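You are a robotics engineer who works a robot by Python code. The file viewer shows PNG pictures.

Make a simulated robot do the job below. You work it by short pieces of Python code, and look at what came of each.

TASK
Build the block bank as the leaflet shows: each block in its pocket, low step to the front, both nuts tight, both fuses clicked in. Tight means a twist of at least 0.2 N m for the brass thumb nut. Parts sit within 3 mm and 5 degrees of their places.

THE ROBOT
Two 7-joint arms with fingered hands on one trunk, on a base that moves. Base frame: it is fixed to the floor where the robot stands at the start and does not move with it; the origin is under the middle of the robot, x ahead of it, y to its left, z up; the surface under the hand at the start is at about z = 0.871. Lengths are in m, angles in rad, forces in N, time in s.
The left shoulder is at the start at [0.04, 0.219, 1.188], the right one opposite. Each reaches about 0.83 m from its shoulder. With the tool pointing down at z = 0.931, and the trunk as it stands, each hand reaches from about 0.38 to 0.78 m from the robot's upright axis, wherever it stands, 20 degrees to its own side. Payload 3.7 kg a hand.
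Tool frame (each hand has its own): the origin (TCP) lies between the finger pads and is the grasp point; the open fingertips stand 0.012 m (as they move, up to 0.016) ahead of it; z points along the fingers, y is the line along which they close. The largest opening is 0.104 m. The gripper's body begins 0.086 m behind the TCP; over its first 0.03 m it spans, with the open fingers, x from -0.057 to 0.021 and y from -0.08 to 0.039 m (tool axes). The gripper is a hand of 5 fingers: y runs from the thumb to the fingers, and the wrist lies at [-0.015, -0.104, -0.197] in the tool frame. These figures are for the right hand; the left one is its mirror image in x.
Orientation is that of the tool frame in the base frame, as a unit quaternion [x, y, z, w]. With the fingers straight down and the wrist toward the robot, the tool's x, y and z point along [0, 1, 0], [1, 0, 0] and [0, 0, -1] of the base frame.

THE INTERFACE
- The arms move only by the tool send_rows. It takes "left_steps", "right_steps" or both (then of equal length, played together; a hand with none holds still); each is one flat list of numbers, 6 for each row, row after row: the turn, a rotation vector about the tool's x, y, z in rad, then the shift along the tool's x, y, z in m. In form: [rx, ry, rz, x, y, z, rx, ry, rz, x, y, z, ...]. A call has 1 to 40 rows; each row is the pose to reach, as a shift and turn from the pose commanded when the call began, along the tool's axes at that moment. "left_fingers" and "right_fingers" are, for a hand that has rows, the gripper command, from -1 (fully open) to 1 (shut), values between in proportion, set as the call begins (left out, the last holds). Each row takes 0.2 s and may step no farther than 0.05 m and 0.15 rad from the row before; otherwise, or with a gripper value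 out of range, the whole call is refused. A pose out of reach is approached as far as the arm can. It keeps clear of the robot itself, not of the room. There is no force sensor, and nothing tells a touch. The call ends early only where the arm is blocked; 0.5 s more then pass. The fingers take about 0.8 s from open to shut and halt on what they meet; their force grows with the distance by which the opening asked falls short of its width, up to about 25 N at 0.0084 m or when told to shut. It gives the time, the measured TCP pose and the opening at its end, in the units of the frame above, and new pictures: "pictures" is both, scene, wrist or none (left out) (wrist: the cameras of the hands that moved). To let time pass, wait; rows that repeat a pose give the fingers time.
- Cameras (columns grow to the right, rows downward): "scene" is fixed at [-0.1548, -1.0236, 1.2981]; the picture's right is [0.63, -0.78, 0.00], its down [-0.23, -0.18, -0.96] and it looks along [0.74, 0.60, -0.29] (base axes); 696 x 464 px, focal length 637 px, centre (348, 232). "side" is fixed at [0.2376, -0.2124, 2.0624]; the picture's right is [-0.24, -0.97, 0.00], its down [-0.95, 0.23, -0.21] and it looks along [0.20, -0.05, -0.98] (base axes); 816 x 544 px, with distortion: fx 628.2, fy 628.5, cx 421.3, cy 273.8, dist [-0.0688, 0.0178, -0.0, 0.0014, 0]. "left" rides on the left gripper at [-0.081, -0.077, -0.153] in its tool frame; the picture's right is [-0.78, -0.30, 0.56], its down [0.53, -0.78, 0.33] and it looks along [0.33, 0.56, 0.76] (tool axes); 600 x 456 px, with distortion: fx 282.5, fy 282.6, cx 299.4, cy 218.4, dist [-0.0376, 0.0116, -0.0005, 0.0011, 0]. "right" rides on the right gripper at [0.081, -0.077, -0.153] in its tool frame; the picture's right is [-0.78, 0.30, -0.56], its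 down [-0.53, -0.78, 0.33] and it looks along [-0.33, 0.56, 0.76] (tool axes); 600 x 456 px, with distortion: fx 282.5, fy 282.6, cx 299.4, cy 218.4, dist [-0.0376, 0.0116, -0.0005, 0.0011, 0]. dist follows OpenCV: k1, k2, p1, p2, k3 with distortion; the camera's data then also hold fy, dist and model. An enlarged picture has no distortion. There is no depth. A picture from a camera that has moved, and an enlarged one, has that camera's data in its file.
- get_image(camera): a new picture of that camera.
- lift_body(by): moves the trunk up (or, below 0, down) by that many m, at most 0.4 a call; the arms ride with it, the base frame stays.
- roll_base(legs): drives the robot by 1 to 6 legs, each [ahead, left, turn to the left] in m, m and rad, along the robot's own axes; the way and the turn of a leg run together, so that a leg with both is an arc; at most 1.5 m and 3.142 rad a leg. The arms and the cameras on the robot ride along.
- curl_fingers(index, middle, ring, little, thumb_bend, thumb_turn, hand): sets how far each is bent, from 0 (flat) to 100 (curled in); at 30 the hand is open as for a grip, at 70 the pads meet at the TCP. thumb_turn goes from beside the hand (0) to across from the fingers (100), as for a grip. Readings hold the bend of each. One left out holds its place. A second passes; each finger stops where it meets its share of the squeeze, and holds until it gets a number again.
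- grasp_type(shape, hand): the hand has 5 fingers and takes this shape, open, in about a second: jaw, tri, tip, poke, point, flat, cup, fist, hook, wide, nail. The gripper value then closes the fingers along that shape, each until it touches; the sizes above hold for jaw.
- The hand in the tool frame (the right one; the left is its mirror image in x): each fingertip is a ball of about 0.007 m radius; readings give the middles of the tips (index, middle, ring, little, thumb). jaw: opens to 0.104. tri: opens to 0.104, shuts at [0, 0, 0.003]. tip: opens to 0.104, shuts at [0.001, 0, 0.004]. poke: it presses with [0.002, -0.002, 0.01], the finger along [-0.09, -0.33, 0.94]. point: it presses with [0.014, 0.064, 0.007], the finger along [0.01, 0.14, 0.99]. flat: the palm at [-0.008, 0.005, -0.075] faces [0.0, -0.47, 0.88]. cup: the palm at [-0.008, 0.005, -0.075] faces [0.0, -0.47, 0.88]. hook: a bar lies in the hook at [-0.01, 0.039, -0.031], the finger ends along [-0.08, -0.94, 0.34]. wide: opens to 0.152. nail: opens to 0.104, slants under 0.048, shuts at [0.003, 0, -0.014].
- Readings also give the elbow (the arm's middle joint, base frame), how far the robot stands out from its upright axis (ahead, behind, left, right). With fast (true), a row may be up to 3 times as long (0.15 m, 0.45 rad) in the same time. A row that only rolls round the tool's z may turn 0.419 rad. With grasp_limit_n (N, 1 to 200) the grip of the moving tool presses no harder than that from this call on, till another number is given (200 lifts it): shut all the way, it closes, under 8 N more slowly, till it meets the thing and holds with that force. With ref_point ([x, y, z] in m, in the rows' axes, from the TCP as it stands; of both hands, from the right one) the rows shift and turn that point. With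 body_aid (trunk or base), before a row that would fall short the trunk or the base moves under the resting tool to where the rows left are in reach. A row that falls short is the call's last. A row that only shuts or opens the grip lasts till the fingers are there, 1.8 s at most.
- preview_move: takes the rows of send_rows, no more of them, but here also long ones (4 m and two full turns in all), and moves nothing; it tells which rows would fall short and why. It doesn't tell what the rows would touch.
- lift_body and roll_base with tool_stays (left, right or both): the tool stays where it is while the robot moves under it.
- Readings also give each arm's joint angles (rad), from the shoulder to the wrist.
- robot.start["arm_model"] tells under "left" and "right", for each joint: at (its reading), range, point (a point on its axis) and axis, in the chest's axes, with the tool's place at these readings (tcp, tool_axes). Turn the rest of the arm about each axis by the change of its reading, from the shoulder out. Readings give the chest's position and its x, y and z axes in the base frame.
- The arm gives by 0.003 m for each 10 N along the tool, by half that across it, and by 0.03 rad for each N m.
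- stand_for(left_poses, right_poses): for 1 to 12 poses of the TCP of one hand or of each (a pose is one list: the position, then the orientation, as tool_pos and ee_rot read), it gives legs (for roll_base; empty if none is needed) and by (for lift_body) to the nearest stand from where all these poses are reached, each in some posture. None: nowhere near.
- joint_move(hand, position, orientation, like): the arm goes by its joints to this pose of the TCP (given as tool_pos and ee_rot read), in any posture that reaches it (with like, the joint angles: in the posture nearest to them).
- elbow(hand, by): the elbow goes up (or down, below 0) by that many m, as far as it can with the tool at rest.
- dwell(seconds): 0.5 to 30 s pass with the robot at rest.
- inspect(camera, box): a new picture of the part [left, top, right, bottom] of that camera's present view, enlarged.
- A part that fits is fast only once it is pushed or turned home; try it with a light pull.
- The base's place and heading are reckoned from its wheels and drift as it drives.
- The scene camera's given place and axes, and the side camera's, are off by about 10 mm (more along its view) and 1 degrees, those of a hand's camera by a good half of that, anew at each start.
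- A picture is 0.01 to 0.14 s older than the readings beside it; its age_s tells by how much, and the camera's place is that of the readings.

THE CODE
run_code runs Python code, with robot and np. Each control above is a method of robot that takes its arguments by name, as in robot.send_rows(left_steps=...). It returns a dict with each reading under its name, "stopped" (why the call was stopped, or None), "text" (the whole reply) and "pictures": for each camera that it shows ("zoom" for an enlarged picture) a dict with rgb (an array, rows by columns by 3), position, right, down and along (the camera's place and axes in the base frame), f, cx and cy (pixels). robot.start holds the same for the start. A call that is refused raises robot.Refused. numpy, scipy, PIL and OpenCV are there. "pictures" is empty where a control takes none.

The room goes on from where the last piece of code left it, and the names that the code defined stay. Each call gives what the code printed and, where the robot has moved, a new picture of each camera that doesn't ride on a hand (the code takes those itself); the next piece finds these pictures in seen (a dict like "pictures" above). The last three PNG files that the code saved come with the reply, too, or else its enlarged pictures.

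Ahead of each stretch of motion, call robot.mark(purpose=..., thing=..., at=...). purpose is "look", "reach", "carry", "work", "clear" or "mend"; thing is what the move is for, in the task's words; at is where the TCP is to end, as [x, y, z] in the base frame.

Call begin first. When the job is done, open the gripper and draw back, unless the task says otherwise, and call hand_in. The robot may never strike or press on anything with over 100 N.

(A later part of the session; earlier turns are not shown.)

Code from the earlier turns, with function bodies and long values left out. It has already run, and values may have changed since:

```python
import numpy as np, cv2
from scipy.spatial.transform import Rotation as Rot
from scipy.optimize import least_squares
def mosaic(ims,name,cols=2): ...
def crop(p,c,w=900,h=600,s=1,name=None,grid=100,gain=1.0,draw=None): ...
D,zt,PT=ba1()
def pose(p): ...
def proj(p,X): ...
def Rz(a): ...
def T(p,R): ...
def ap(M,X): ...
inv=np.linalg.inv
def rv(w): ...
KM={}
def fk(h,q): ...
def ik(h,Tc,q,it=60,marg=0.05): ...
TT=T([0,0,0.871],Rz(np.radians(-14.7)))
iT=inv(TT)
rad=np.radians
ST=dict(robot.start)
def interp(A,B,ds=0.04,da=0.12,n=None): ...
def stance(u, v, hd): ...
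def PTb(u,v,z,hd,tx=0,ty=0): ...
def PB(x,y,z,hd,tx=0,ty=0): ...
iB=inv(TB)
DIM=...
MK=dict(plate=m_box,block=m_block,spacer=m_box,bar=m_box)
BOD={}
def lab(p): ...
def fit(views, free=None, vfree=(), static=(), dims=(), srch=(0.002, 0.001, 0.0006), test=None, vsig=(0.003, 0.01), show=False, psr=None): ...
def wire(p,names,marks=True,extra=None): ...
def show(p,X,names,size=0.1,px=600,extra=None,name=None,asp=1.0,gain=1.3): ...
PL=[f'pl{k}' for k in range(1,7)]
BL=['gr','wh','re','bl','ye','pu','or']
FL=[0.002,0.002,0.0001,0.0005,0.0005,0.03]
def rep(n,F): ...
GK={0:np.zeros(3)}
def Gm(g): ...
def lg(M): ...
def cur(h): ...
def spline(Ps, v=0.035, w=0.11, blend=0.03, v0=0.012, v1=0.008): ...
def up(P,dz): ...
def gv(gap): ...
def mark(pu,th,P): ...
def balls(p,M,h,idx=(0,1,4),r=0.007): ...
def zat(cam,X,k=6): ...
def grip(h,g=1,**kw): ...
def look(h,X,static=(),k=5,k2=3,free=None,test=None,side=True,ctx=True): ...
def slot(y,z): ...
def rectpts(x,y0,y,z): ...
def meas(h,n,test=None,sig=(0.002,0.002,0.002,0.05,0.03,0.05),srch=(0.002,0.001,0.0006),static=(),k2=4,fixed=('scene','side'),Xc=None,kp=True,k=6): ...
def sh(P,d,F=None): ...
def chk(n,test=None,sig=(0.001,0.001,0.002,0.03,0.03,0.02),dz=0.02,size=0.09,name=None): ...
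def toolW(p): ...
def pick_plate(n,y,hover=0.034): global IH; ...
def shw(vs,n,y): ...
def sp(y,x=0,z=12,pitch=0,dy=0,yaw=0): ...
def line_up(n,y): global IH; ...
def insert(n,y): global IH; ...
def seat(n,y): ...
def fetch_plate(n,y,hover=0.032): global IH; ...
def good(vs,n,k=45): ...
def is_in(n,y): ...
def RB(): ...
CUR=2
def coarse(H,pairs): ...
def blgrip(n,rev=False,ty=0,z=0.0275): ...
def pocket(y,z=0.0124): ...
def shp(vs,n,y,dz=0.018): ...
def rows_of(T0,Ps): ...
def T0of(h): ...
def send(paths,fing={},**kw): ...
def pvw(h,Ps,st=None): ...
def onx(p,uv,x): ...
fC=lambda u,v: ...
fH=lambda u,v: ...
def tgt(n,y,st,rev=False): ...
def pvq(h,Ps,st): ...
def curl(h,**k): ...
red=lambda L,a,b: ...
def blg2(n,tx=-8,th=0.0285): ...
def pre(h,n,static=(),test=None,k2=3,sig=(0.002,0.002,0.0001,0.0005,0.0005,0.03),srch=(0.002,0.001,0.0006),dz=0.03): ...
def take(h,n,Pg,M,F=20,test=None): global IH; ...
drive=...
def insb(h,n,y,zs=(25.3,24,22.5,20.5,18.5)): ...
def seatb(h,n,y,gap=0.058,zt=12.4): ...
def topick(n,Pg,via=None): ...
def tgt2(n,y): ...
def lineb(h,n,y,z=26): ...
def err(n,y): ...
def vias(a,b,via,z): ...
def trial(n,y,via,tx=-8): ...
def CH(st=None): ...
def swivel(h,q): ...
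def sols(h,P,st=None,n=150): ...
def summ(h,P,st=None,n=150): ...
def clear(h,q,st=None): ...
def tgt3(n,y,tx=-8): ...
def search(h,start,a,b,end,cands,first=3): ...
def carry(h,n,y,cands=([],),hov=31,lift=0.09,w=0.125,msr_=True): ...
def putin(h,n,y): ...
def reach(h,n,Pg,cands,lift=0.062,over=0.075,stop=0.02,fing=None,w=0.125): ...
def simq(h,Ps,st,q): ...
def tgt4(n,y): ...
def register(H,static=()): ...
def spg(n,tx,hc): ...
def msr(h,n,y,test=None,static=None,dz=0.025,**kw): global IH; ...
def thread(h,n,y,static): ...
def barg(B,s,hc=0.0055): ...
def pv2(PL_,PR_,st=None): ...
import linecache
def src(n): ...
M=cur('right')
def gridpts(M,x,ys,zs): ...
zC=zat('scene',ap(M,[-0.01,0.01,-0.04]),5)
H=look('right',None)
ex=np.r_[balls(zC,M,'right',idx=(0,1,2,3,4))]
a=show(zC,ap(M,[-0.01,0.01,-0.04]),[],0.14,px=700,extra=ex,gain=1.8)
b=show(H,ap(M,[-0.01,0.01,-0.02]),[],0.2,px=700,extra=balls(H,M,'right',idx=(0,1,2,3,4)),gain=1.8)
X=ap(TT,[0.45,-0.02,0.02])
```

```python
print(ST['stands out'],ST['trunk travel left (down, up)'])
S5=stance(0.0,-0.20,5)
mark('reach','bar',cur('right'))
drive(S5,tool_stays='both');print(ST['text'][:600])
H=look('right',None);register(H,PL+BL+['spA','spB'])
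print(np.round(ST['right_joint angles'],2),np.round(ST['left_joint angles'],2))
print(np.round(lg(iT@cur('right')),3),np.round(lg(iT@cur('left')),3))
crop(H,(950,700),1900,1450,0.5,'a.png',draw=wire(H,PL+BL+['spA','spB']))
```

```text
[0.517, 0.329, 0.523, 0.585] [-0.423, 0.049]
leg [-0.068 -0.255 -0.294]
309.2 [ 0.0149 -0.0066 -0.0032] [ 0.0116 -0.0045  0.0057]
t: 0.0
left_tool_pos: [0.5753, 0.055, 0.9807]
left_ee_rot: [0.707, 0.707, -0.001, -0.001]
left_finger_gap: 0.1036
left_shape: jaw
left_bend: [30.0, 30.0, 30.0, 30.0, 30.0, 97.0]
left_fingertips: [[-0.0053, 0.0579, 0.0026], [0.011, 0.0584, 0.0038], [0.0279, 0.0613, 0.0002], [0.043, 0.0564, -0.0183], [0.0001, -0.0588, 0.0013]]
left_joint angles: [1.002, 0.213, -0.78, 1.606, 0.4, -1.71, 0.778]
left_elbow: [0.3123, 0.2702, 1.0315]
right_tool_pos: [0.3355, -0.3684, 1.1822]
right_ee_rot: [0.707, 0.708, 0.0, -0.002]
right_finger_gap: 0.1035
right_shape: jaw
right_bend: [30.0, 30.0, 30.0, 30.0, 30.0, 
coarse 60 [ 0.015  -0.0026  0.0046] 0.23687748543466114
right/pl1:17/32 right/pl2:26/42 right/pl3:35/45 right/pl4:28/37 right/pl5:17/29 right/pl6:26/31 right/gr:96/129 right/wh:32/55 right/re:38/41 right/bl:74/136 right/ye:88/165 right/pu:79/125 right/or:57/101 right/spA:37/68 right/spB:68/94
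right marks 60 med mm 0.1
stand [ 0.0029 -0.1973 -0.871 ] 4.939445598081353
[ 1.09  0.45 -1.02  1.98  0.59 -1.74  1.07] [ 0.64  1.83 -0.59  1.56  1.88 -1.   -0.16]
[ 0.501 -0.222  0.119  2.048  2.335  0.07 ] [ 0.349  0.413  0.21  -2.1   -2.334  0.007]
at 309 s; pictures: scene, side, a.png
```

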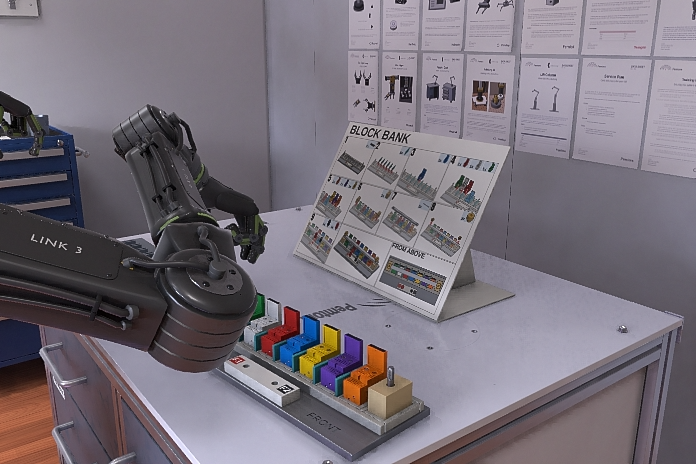

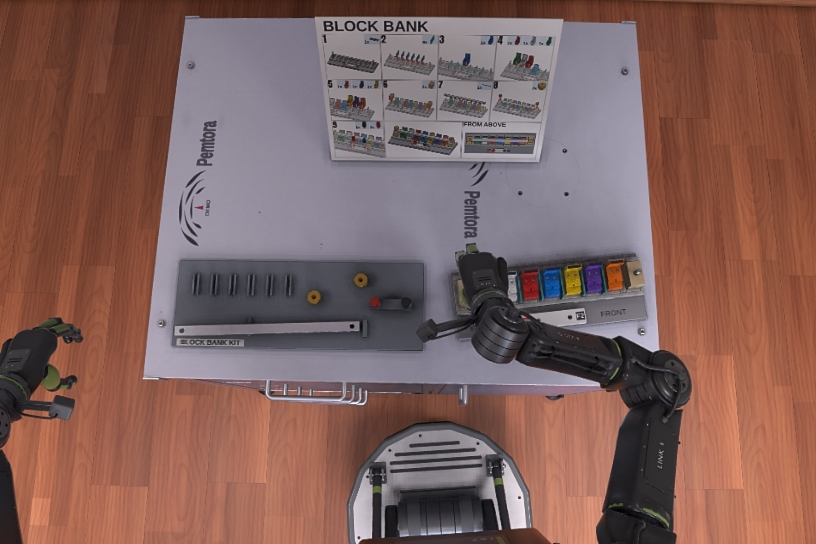

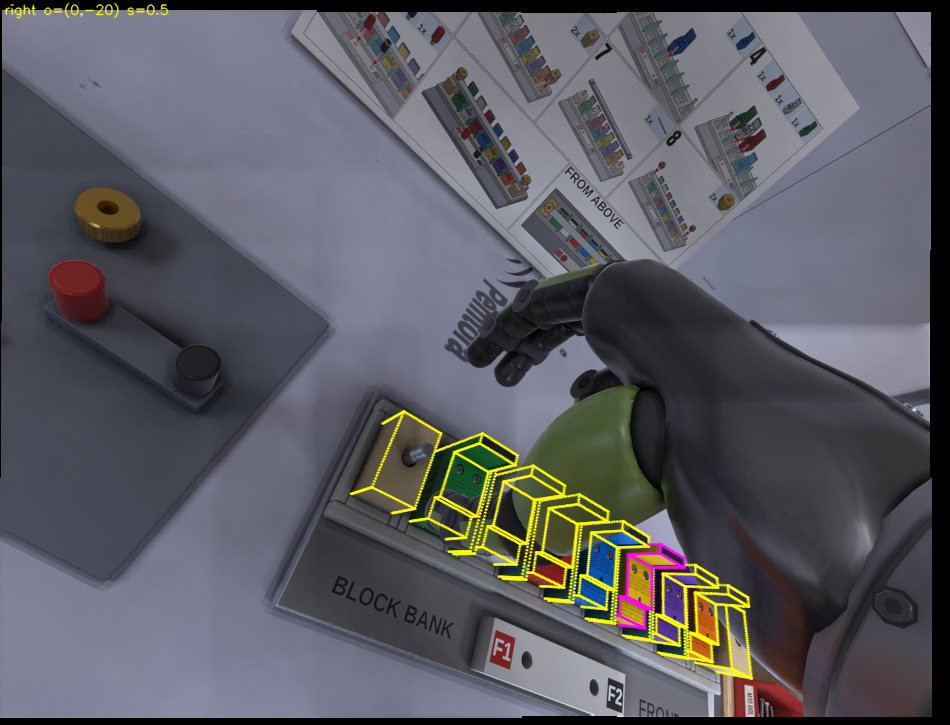

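```python
def elb(h): return np.round(ap(iT,ap(Gm(GK[CUR]),ST[h+'_elbow'])),3)
print(elb('right'),elb('left'),ST['trunk travel left (down, up)'])
B0=BOD['bar']['T'].copy();e=lg(iT@B0);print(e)
YG=0.157
pl=ap(iT@B0,[0,YG,0]);pr=ap(iT@B0,[0,-YG,0]);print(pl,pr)
hdB=np.degrees(np.arctan2(-(pl-pr)[0],(pl-pr)[1]));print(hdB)
GL=PTb(pl[0],pl[1],pl[2]+0.0095,hdB);GR=PTb(pr[0],pr[1],0.008+0.0115,hdB)
def spl2(A,Bp,**kw):
    a=spline(A,**kw);b=spline(Bp,**kw);n=max(len(a),len(b))
    def rs(P0,s):
        if len(s)==n: return s
        S=[P0]+s;out=[]
        for t in np.linspace(0,len(s),n+1)[1:]:
            i=min(int(t),len(s)-1);f=t-i;P,Q=S[i],S[i+1]
            out.append(T(P[:3,3]*(1-f)+Q[:3,3]*f,P[:3,:3]@rv(f*Rot.from_matrix(P[:3,:3].T@Q[:3,:3]).as_rotvec())))
        return out
    return rs(A[0],a),rs(Bp[0],b)
pL,pR=spl2([cur('left'),up(GL,0.07),up(GL,0.018)],[cur('right'),up(GR,0.085),up(GR,0.018)],blend=0.05)
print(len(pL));pv2(pL,pR)
for P in pR: print(np.round(ap(iT,P[:3,3])*1000))
src('ik');src('fk');src('sols')
```

```text
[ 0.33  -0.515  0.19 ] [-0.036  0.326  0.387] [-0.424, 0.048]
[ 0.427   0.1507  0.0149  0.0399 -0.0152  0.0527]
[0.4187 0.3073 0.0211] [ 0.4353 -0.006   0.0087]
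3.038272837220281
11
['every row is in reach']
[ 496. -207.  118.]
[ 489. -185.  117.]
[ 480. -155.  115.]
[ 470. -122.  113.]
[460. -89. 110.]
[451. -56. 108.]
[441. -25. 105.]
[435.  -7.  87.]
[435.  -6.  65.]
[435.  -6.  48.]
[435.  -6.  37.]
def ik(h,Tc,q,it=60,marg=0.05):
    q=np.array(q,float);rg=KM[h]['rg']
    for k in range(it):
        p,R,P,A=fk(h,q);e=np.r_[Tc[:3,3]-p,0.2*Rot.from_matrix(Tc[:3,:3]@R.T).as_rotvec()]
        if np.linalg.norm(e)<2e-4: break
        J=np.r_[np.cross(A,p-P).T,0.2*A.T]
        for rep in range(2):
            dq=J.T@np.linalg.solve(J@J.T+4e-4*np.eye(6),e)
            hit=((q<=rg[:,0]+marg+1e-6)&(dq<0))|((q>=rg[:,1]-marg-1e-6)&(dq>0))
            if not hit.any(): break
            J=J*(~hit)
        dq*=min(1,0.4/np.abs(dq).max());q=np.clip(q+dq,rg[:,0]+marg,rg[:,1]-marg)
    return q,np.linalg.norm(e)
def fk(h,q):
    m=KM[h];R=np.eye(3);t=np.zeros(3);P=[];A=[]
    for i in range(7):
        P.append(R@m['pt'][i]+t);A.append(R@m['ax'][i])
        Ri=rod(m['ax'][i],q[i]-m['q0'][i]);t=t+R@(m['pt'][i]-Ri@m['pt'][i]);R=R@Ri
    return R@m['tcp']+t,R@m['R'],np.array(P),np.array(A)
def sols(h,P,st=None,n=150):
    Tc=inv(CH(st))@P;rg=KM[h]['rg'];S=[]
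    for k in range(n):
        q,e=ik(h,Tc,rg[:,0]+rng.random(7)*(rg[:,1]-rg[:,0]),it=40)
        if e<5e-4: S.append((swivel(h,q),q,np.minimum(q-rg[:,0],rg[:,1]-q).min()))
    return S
at 309 s; pictures: scene, side
```

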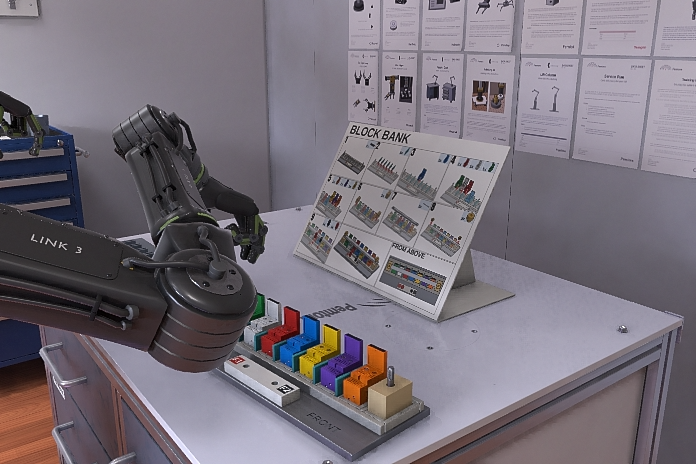

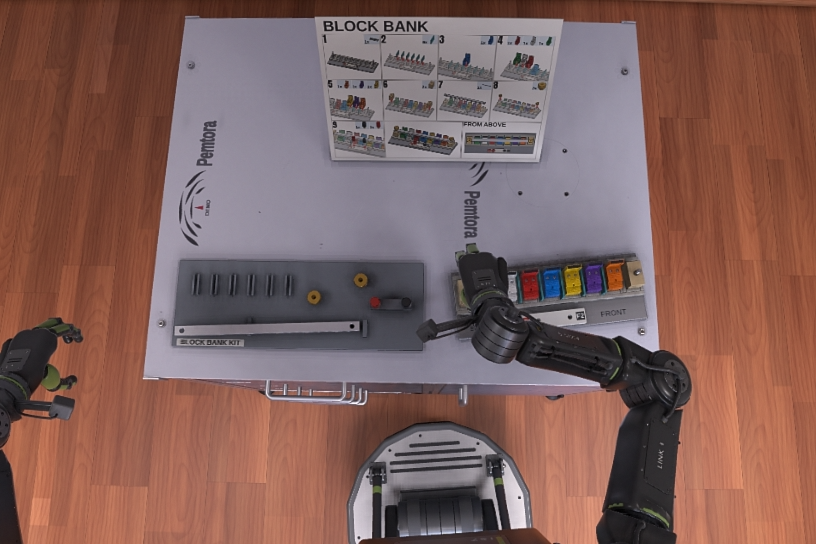

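```python
src('CH');src('swivel')
def simq(h,Ps,q=None,pr=True):
    q=np.array(ST[h+'_joint angles']) if q is None else q;C=CH();out=[]
    for P in Ps:
        q,e=ik(h,inv(C)@P,q);p,R,J,A=fk(h,q);out.append(q)
        if pr: print(np.round(ap(iT,P[:3,3])*1000),np.round(q,2),'elb',np.round(ap(iT@C,J[3])*1000),'wr',np.round(ap(iT@C,J[5])*1000),round(e*1000,1))
    return out
q=simq('right',[cur('right')]+pR+[GR])[-1]
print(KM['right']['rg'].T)
simq('right',interp(GR,up(GR,0.09))+interp(up(GR,0.09),PB(0,-0.157,0.11,0),0.08)+[PB(0,-0.157,0.063,0)],q);
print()
q=simq('left',[cur('left')]+pL[::2]+[GL])[-1]
simq('left',interp(GL,up(GL,0.09))+interp(up(GL,0.09),PB(0,0.157,0.11,0),0.08)+[PB(0,0.157,0.063,0)],q);
```

```text
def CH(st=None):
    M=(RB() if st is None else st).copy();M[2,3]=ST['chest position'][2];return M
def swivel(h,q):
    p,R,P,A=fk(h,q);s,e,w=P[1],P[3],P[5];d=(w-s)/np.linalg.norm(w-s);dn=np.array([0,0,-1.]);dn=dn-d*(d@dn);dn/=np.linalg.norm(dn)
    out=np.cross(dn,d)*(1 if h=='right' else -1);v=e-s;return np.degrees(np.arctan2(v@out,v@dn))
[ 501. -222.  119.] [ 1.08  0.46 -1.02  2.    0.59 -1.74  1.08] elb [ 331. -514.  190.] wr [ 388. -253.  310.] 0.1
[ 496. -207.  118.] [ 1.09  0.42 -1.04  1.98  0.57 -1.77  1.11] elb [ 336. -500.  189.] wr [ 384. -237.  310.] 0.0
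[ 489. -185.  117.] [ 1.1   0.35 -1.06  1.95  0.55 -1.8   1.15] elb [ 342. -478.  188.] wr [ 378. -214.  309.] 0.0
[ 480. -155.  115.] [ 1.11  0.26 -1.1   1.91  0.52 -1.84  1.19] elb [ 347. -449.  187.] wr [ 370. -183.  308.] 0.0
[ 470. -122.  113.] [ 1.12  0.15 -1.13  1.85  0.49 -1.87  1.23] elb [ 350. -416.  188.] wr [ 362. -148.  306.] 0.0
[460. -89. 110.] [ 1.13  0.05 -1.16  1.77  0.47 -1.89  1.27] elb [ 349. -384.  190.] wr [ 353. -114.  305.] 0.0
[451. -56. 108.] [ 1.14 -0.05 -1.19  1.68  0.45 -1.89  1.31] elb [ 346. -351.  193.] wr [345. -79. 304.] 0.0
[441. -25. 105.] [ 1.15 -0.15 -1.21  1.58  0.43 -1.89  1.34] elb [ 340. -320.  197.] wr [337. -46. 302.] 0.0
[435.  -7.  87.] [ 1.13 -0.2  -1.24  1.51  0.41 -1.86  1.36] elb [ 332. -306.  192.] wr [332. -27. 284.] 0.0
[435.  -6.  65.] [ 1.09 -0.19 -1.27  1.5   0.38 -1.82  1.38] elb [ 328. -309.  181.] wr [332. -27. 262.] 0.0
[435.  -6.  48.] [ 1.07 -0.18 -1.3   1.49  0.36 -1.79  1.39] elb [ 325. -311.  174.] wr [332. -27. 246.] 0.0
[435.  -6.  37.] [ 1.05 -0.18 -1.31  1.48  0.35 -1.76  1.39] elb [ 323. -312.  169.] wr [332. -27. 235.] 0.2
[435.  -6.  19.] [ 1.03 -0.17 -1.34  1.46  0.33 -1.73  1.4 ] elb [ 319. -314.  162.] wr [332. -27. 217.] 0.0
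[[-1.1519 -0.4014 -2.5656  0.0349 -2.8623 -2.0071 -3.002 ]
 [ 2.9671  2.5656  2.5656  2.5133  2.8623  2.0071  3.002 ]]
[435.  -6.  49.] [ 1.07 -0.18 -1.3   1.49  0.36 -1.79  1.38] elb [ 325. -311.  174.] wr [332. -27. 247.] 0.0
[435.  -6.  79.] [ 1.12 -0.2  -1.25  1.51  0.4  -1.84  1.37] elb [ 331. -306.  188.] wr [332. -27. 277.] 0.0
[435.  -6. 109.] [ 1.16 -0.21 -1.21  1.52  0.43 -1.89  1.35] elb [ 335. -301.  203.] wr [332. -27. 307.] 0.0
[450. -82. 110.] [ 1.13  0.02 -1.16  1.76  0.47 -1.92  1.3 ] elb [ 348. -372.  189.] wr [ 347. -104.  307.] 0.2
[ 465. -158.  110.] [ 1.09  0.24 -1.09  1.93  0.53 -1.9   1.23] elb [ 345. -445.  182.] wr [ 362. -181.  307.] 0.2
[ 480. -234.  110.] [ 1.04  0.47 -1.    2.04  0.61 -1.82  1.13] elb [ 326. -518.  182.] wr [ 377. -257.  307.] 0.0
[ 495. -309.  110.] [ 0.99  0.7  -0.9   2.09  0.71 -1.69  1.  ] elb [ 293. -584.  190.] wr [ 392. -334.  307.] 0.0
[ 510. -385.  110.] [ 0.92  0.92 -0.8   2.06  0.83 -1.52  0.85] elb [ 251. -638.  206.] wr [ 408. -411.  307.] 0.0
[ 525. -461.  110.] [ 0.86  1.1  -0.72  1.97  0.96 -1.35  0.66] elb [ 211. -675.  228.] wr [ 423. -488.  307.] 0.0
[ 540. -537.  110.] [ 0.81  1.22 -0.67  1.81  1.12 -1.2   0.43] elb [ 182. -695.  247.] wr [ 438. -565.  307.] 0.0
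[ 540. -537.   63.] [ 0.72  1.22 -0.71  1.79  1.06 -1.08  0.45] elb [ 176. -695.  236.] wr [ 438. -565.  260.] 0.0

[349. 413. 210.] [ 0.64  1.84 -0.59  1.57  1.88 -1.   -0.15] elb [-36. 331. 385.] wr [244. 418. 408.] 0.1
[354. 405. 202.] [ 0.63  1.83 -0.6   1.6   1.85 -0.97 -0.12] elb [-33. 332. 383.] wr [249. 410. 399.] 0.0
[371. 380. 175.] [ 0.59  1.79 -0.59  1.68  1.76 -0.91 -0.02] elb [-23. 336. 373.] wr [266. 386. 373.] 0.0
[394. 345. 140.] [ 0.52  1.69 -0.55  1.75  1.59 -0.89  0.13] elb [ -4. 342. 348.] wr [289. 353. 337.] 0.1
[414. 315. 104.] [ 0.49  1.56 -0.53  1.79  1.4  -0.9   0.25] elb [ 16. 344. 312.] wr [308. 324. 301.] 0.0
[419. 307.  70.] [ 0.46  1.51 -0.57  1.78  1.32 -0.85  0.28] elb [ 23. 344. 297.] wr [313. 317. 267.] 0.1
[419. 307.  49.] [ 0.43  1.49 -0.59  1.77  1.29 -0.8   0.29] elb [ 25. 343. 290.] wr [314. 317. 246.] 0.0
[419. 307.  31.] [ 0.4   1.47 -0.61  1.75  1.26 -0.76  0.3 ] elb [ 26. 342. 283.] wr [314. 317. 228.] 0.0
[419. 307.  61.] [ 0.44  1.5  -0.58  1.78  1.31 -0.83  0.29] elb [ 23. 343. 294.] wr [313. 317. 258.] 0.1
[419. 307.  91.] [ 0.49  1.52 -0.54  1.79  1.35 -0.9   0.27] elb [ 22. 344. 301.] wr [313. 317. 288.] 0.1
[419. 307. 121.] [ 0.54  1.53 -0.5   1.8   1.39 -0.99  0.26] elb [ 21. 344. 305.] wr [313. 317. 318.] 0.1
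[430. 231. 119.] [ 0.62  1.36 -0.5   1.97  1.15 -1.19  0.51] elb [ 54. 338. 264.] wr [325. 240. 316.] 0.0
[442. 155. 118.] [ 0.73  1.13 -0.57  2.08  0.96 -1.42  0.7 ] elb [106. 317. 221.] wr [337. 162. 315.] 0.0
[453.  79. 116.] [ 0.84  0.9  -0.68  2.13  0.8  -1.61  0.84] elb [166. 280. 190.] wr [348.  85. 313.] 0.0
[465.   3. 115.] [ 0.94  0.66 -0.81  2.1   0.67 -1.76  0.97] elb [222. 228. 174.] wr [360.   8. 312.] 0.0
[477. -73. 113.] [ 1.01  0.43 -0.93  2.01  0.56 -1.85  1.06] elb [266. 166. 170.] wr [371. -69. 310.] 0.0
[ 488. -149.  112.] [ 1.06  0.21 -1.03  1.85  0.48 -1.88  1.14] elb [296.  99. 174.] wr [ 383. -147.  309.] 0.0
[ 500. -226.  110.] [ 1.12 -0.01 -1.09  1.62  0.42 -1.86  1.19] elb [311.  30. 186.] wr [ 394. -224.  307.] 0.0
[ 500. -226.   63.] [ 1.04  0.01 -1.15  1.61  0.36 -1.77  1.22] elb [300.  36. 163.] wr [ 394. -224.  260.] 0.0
at 309 s; pictures: none, as the robot has not moved
```

```python
mark('reach','bar',GR)
send({'left':pL,'right':pR},{'left':gv(0.030),'right':gv(0.030)})
print(elb('right'),elb('left'),np.round(ST['right_joint angles'],2),np.round(ST['left_joint angles'],2))
print(ST['right_fingertips'],ST['left_fingertips'])
HL=look('left',None);HR=look('right',None)
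crop(HL,(950,700),1900,1450,0.5,'a.png',draw=wire(HL,['bar'],extra=balls(HL,toolW(HL),'left')),gain=1.4)
crop(HR,(950,700),1900,1450,0.5,'b.png',draw=wire(HR,['bar'],extra=balls(HR,toolW(HR),'right')),gain=1.4)
```

```text
left t 312.5 meas-cmd mm [ 1.  -2.5 -0.7] mrad [ 1. -2. -0.] gap 0.0284
right t 312.5 meas-cmd mm [-0.1 -0.7  0.1] mrad [ 2.  1. -0.] gap 0.0303
[ 0.351 -0.324  0.242] [0.025 0.34  0.288] [ 1.34 -0.15 -1.59  1.48  0.69 -1.61  1.64] [ 0.45  1.49 -0.6   1.77  1.28 -0.8   0.3 ]
[[0.0095, 0.022, 0.004], [-0.0089, 0.0221, 0.0038], [-0.0249, -0.007, -0.0557], [-0.0366, -0.008, -0.0618], [0.0006, -0.0231, 0.0025]] [[-0.0081, 0.0205, 0.0042], [0.0092, 0.0215, 0.0044], [0.0255, -0.0072, -0.0552], [0.0364, -0.0081, -0.0621], [0.0009, -0.0229, 0.0027]]
at 313 s; pictures: scene, side, a.png, b.png
```

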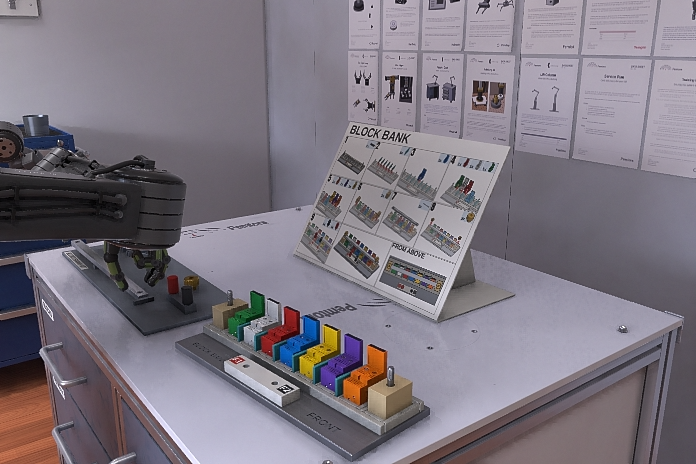

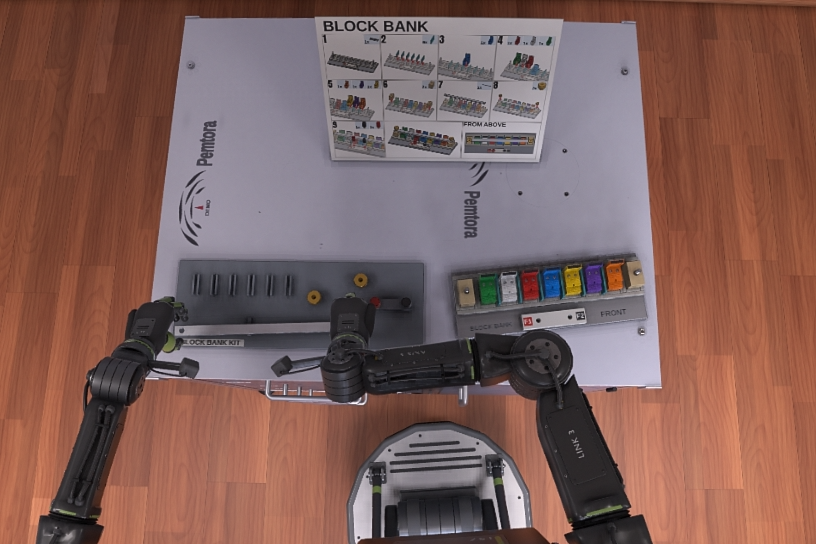

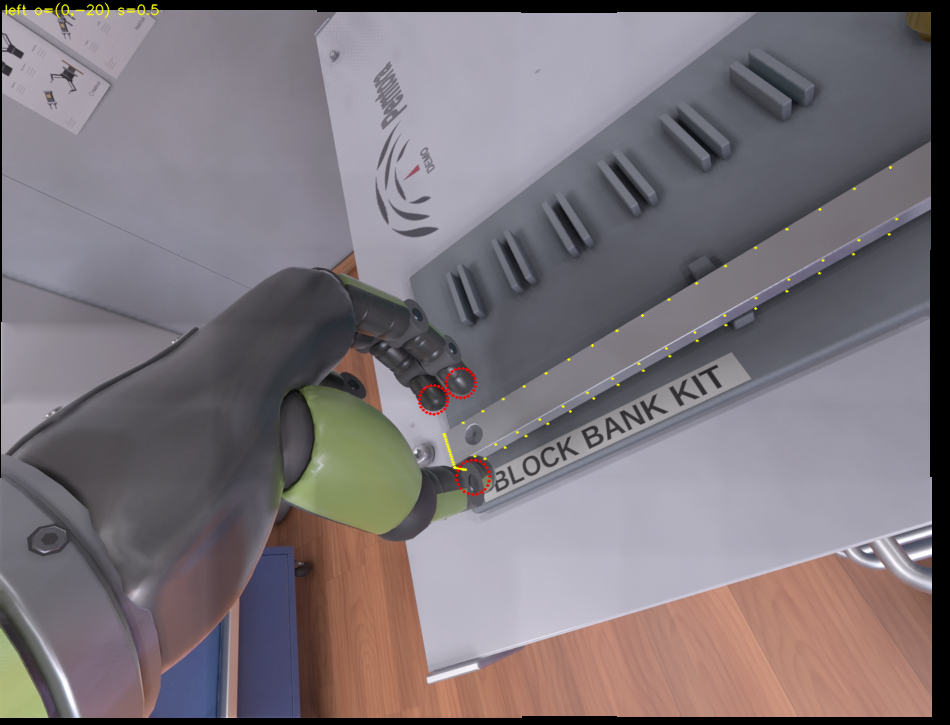

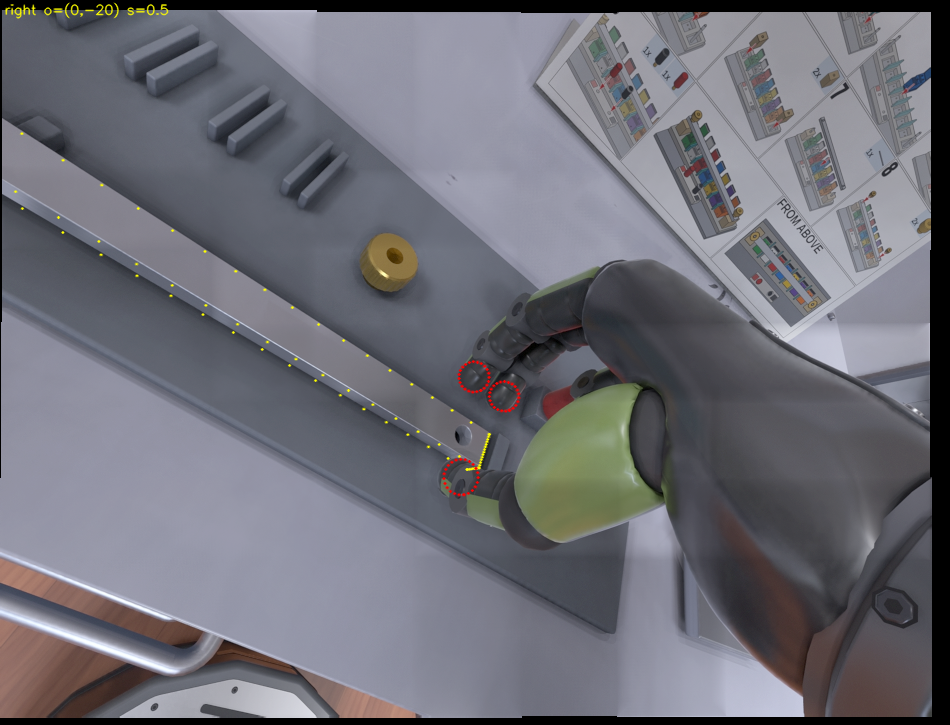

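```python
Bm=BOD['bar']['T'][:3,3]+[0,0,0.005]
zS=zat('side',Bm,3);zC=zat('scene',Bm,4)
fit([HL,HR],vfree=[HL,HR],static=[],srch=(0.003,0.0015,0.0007),show=True)
for h,H in(('left',HL),('right',HR)): print(h,'tool vs cmd',np.round(lg(inv(cur(h))@toolW(H))*1000,1))
s=fit([HL,HR,zS,zC],{'bar':[0.002,0.002,0.002,0.01,0.03,0.01]},vfree=[HL,HR],dims=['bar'],srch=(0.002,0.001,0.0006),show=True);rep('bar',TT);print(DIM['bar'],np.round(s*1000,2))
for h,H in(('left',HL),('right',HR)):
    print(h,'tool vs cmd',np.round(lg(inv(cur(h))@toolW(H))*1000,1),'tcp in bar',np.round(ap(inv(BOD['bar']['T']),toolW(H)[:3,3])*1000,1),'tab',np.round(ap(iT,toolW(H)[:3,3])*1000,1))
XL=ap(BOD['bar']['T'],[0,0.15,0.01]);XR=ap(BOD['bar']['T'],[0,-0.16,0.01])
zC2=zat('scene',XR+[0,0,0.02],6)
mosaic([show(HL,XL,['bar'],0.09,extra=balls(HL,toolW(HL),'left'),gain=1.6),show(HR,XR,['bar'],0.09,extra=balls(HR,toolW(HR),'right'),gain=1.6),show(zC2,XR+[0,0,0.025],['bar'],0.14,extra=balls(zC2,toolW(HR),'right'),gain=1.8),show(zS,Bm,['bar'],0.42,gain=1.4)],'a.png')
```

```text
left marks 20 med mm 0.02
right marks 43 med mm 0.07
left tool vs cmd [ 1.5 -0.5  0.6 -2.5  0.  -1.6]
right tool vs cmd [-0.5 -1.6 -0.9  3.1  0.  -0. ]
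left/bar:60/62 right/bar:52/57 side/bar:53/113 scene/bar:74/116
left marks 20 med mm 0.03
right marks 43 med mm 0.07
bar [426.93 151.43  15.03] [ 2.31 -0.9   3.02]
[0.018  0.3464 0.0094] [0.09 0.11 0.16 0.75 8.2  0.46 0.16 0.14 0.14 0.46 0.62 0.53 0.23 0.16 0.31 0.61 0.54 0.38 0.08 0.22 0.16]
left tool vs cmd [ 1.5 -0.5  0.7 -2.5 -0.2 -1.6] tcp in bar [ -0.  158.8  26.5] tab [418.1 308.8  47.9]
right tool vs cmd [-0.5 -1.4 -0.8  2.9 -0.2  0.2] tcp in bar [  -1.  -157.1   29.6] tab [433.9  -6.6  38.3]
at 313 s; pictures: a.png
```

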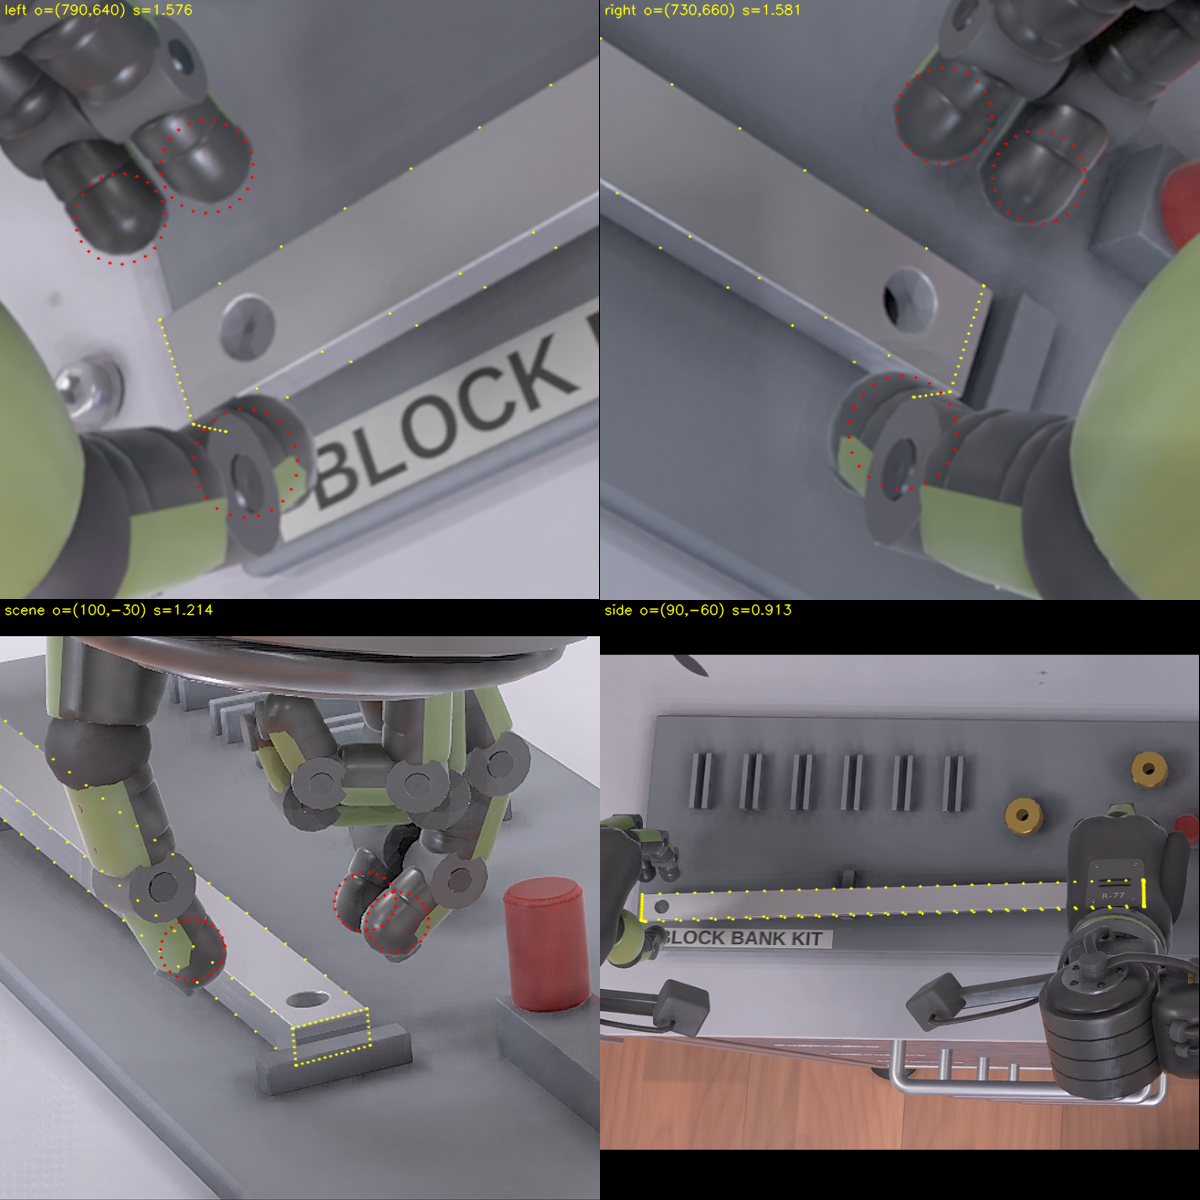

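```python
def cpts(F,r,z=0,n=60,a0=0,a1=360):
    a=np.radians(np.linspace(a0,a1,n,endpoint=(a1-a0)<360));return ap(F,np.c_[r*np.cos(a),r*np.sin(a),np.full(n,z)]),np.c_[-np.sin(a),np.cos(a),0*a]@F[:3,:3].T
def edgeq(p,X,Dv,srch,thr=2.0,ch=None):
    uv=proj(p,X);t=proj(p,X+1e-4*Dv)-uv;t/=np.linalg.norm(t,axis=1)[:,None]+1e-12;nr=np.c_[-t[:,1],t[:,0]]
    o,R=pose(p);ppm=p['f']/((X-o)@R[:,2]).mean();r=int(max(2,srch*ppm))+1;s=np.arange(-r-4,r+5);pr=0
    for a in(-1,0,1):
        g=(uv[:,None]+s[None,:,None]*nr[:,None]+a*t[:,None]).astype(np.float32);pr=pr+cv2.remap(lab(p),g[...,0],g[...,1],cv2.INTER_LINEAR)/3
    if ch is not None: pr=pr*np.array(ch)
    G=np.linalg.norm(pr[:,2:]-pr[:,:-2],axis=2)/2;ss=s[1:-1]
    pk=np.zeros_like(G,bool);pk[:,1:-1]=(G[:,1:-1]>=G[:,:-2])&(G[:,1:-1]>G[:,2:]);pk&=np.abs(ss)<=r
    sc=np.sqrt(G)*pk*np.exp(-0.5*(ss/(0.9*r))**2);j=sc.argmax(1).clip(1,G.shape[1]-2);I=np.arange(len(j));ok=(sc[I,j]>0)&(G[I,j]>thr)
    dj=0.5*(G[I,j-1]-G[I,j+1])/(G[I,j-1]-2*G[I,j]+G[I,j+1]-1e-9)
    return uv+nr*(ss[j]+dj.clip(-1,1))[:,None],nr,ok,ppm
def circ(ps,F,r,free=(1,1,0,1),srch=(0.0015,0.0008,0.0004),a0=0,a1=360):
    # circle of radius r in the xy plane of F; free: x,y,z,r
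    x=np.zeros(4);fr=np.array(free,float)
    for sr in srch:
        X,Dv=cpts(F@T(x[:3]),r+x[3],0,60,a0,a1);E=[(p,)+edgeq(p,X,Dv,sr) for p in ps]
        def res(y):
            y=y*fr*1e-3;X,_=cpts(F@T(y[:3]),r+y[3],0,60,a0,a1)
            return np.concatenate([(((proj(p,X)-q)*nr).sum(1)/ppm*1000)[ok] for p,q,nr,ok,ppm in E]+[y*10])
        s=least_squares(res,x*1000,loss='cauchy',f_scale=max(sr*250,0.1));x=s.x*fr*1e-3
    print('circ',np.round(x*1000,2),'r',round((r+x[3])*1000,2),'in',(np.abs(s.fun[:-4])<0.2).sum(),len(s.fun)-4)
    return F@T(x[:3]),r+x[3]
Bt=BOD['bar']['T'];hz=DIM['bar'][2]
FL,rl=circ([HL],Bt@T([0,0.16,hz]),0.0047);FR,rr_=circ([HR],Bt@T([0,-0.16,hz]),0.0047);FC,rc=circ([zC2],Bt@T([0,-0.16,hz]),0.0047)
print(np.linalg.norm(FL[:3,3]-FR[:3,3]))
mosaic([show(HL,FL[:3,3],['bar'],0.04,px=400,extra=cpts(FL,rl,n=30)[0],gain=1.6),show(HR,FR[:3,3],['bar'],0.04,px=400,extra=cpts(FR,rr_,n=30)[0],gain=1.6),show(zC2,FC[:3,3],['bar'],0.04,px=400,extra=cpts(FC,rc,n=30)[0],gain=1.6)],'a.png',3)
print(np.linalg.norm(PT['studL']-PT['studR']),ap(iB,PT['studL'])*1000,ap(iB,PT['studR'])*1000)
```

```text
Traceback (most recent call last):
  File "code106", line 26, in <module>
    FL,rl=circ([HL],Bt@T([0,0.16,hz]),0.0047);FR,rr_=circ([HR],Bt@T([0,-0.16,hz]),0.0047);FC,rc=circ([zC2],Bt@T([0,-0.16,hz]),0.0047)
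                       ~^^^^^^^^^^^^^
TypeError: T() missing 1 required positional argument: 'R'
at 313 s; pictures: none, as the robot has not moved
```

```python
def Tr(x): return T(x,np.eye(3))
def circ(ps,F,r,free=(1,1,0,1),srch=(0.0015,0.0008,0.0004),a0=0,a1=360):
    x=np.zeros(4);fr=np.array(free,float)
    for sr in srch:
        X,Dv=cpts(F@Tr(x[:3]),r+x[3],0,60,a0,a1);E=[(p,)+edgeq(p,X,Dv,sr) for p in ps]
        def res(y):
            z=y*fr*1e-3;X,_=cpts(F@Tr(z[:3]),r+z[3],0,60,a0,a1)
            return np.concatenate([(((proj(p,X)-q)*nr).sum(1)/ppm*1000)[ok] for p,q,nr,ok,ppm in E]+[y*0.01])
        s=least_squares(res,x*1000,loss='cauchy',f_scale=max(sr*250,0.1));x=s.x*fr*1e-3
    print('circ',np.round(x*1000,2),'r',round((r+x[3])*1000,2),'in',(np.abs(s.fun[:-4])<0.2).sum(),len(s.fun)-4)
    return F@Tr(x[:3]),r+x[3]
Bt=BOD['bar']['T'];hz=DIM['bar'][2]
FL,rl=circ([HL],Bt@Tr([0,0.16,hz]),0.0047);FR,rr_=circ([HR],Bt@Tr([0,-0.16,hz]),0.0047);FC,rc=circ([zC2],Bt@Tr([0,-0.16,hz]),0.0047)
print(np.linalg.norm(FL[:3,3]-FR[:3,3]))
mosaic([show(HL,FL[:3,3],['bar'],0.04,px=400,extra=cpts(FL,rl,n=30)[0],gain=1.6),show(HR,FR[:3,3],['bar'],0.04,px=400,extra=cpts(FR,rr_,n=30)[0],gain=1.6),show(zC2,FC[:3,3],['bar'],0.04,px=400,extra=cpts(FC,rc,n=30)[0],gain=1.6)],'a.png',3)
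print(np.linalg.norm(PT['studL']-PT['studR']),ap(iB,PT['studL'])*1000,ap(iB,PT['studR'])*1000)
```

```text
circ [-0.08 -0.68 -0.    0.12] r 4.82 in 55 60
circ [-0.07 -1.23  0.   -0.05] r 4.65 in 58 60
circ [0.13 0.17 0.   0.05] r 4.75 in 54 60
0.3205560493296091
0.32003630879863376 [  0.     160.0178  73.5765] [  -0.     -160.0178   74.2048]
at 313 s; pictures: a.png
```

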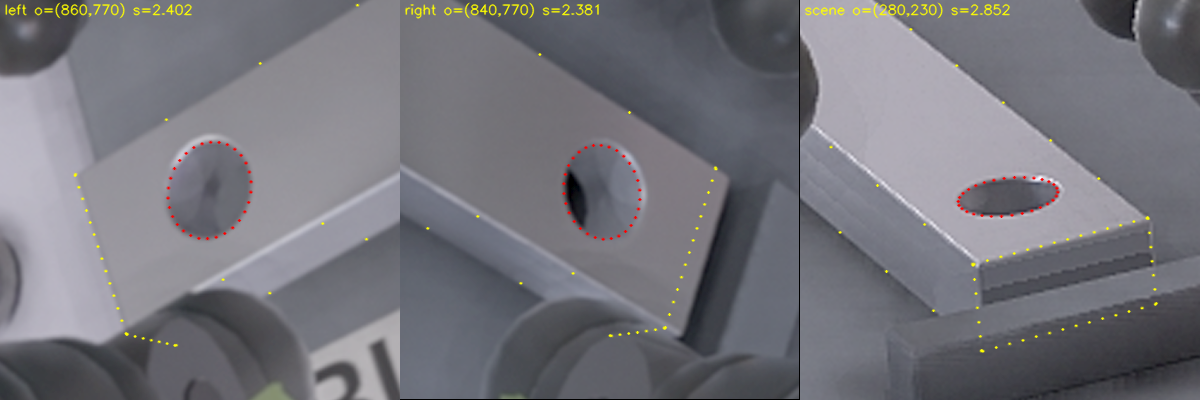

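```python
DIM['bar']=np.array([0.018,0.348,0.0098]);e=lg(iT@BOD['bar']['T'])
BOD['bar']['T']=TT@T([e[0],e[1]-0.0007,0.0150],Rz(rad(3.02))@rv([rad(2.28),0,0]));Bt=BOD['bar']['T']
pl=ap(iT@Bt,[0,0.158,0]);pr=ap(iT@Bt,[0,-0.157,0])
GL=PTb(pl[0],pl[1],pl[2]+0.0098,3.02);GR=PTb(pr[0],pr[1],0.0195,3.02)
def corr(h,M,Pg):
    Q=Pg.copy();Q[:3,3]+=cur(h)[:3,3]-M[:3,3];return Q
cl,cr=corr('left',toolW(HL),GL),corr('right',toolW(HR),GR)
print(np.round(lg(inv(cur('left'))@cl)*1000,1),np.round(lg(inv(cur('right'))@cr)*1000,1))
pL,pR=spl2([cur('left'),cl],[cur('right'),cr])
send({'left':pL,'right':pR})
send({'left':[cur('left')],'right':[cur('right')]},{'left':1,'right':1},grasp_limit_n=20)
print(ST['right_fingertips'],ST['left_fingertips'])
HL=look('left',None);HR=look('right',None);zC2=zat('scene',XR+[0,0,0.02],6);zS=zat('side',Bm,3)
fit([HL,HR],vfree=[HL,HR],static=[],srch=(0.003,0.0015,0.0007),show=True)
fit([HL,HR,zS,zC2],{'bar':[0.002,0.001,0.001,0.005,0.05,0.01]},srch=(0.002,0.001,0.0006),show=True);rep('bar',TT)
for h,H in(('left',HL),('right',HR)):
    print(h,'tool vs cmd',np.round(lg(inv(cur(h))@toolW(H))*1000,1),'tcp in bar',np.round(ap(inv(BOD['bar']['T']),toolW(H)[:3,3])*1000,1),'tab',np.round(ap(iT,toolW(H)[:3,3])*1000,1))
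mosaic([show(HL,XL,['bar'],0.09,extra=balls(HL,toolW(HL),'left'),gain=1.6),show(HR,XR,['bar'],0.09,extra=balls(HR,toolW(HR),'right'),gain=1.6),show(zC2,XR+[0,0,0.02],['bar'],0.12,extra=balls(zC2,toolW(HR),'right'),gain=1.8),show(zS,Bm,['bar'],0.42,gain=1.4)],'a.png')
```

```text
[-0.4  0.5 16.8  0.   0.   0.3] [ 0.6  1.3 18.8  0.   0.   0.3]
left t 313.4 meas-cmd mm [-1.1  0.5  0.2] mrad [ 1. -2.  0.] gap 0.0284
right t 313.4 meas-cmd mm [-1.1 -2.1  2. ] mrad [2. 1. 0.] gap 0.0304
left t 314.5 meas-cmd mm [-1.   0.6  0.2] mrad [ 1. -2.  0.] gap 0.0139
right t 314.5 meas-cmd mm [-0.2 -1.6  2.5] mrad [0. 3. 0.] gap 0.0128
[[0.0089, 0.0125, 0.0041], [-0.0084, 0.0126, 0.0039], [-0.0249, -0.007, -0.0557], [-0.0366, -0.008, -0.0618], [-0.0001, -0.0176, 0.0038]] [[-0.0076, 0.0153, 0.0042], [0.0086, 0.0147, 0.0036], [0.0256, -0.0064, -0.0578], [0.0364, -0.0075, -0.0634], [0.0002, -0.013, 0.0031]]

left marks 20 med mm 0.02
right marks 39 med mm 0.06
left/bar:51/56 right/bar:47/54 side/bar:50/114 scene/bar:49/69
bar [426.32 150.69  14.49] [ 2.2  -0.95  2.45]
left tool vs cmd [ 1.9 -0.9  0.2 -2.5  0.  -1.9] tcp in bar [ -1.1 158.8  11. ] tab [418.1 308.7  31.6]
right tool vs cmd [-1.1 -1.2 -3.2  5.3  0.5 -0.6] tcp in bar [   2.5 -157.1   13.5] tab [435.5  -6.5  21.9]
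at 314 s; pictures: scene, side, a.png
```

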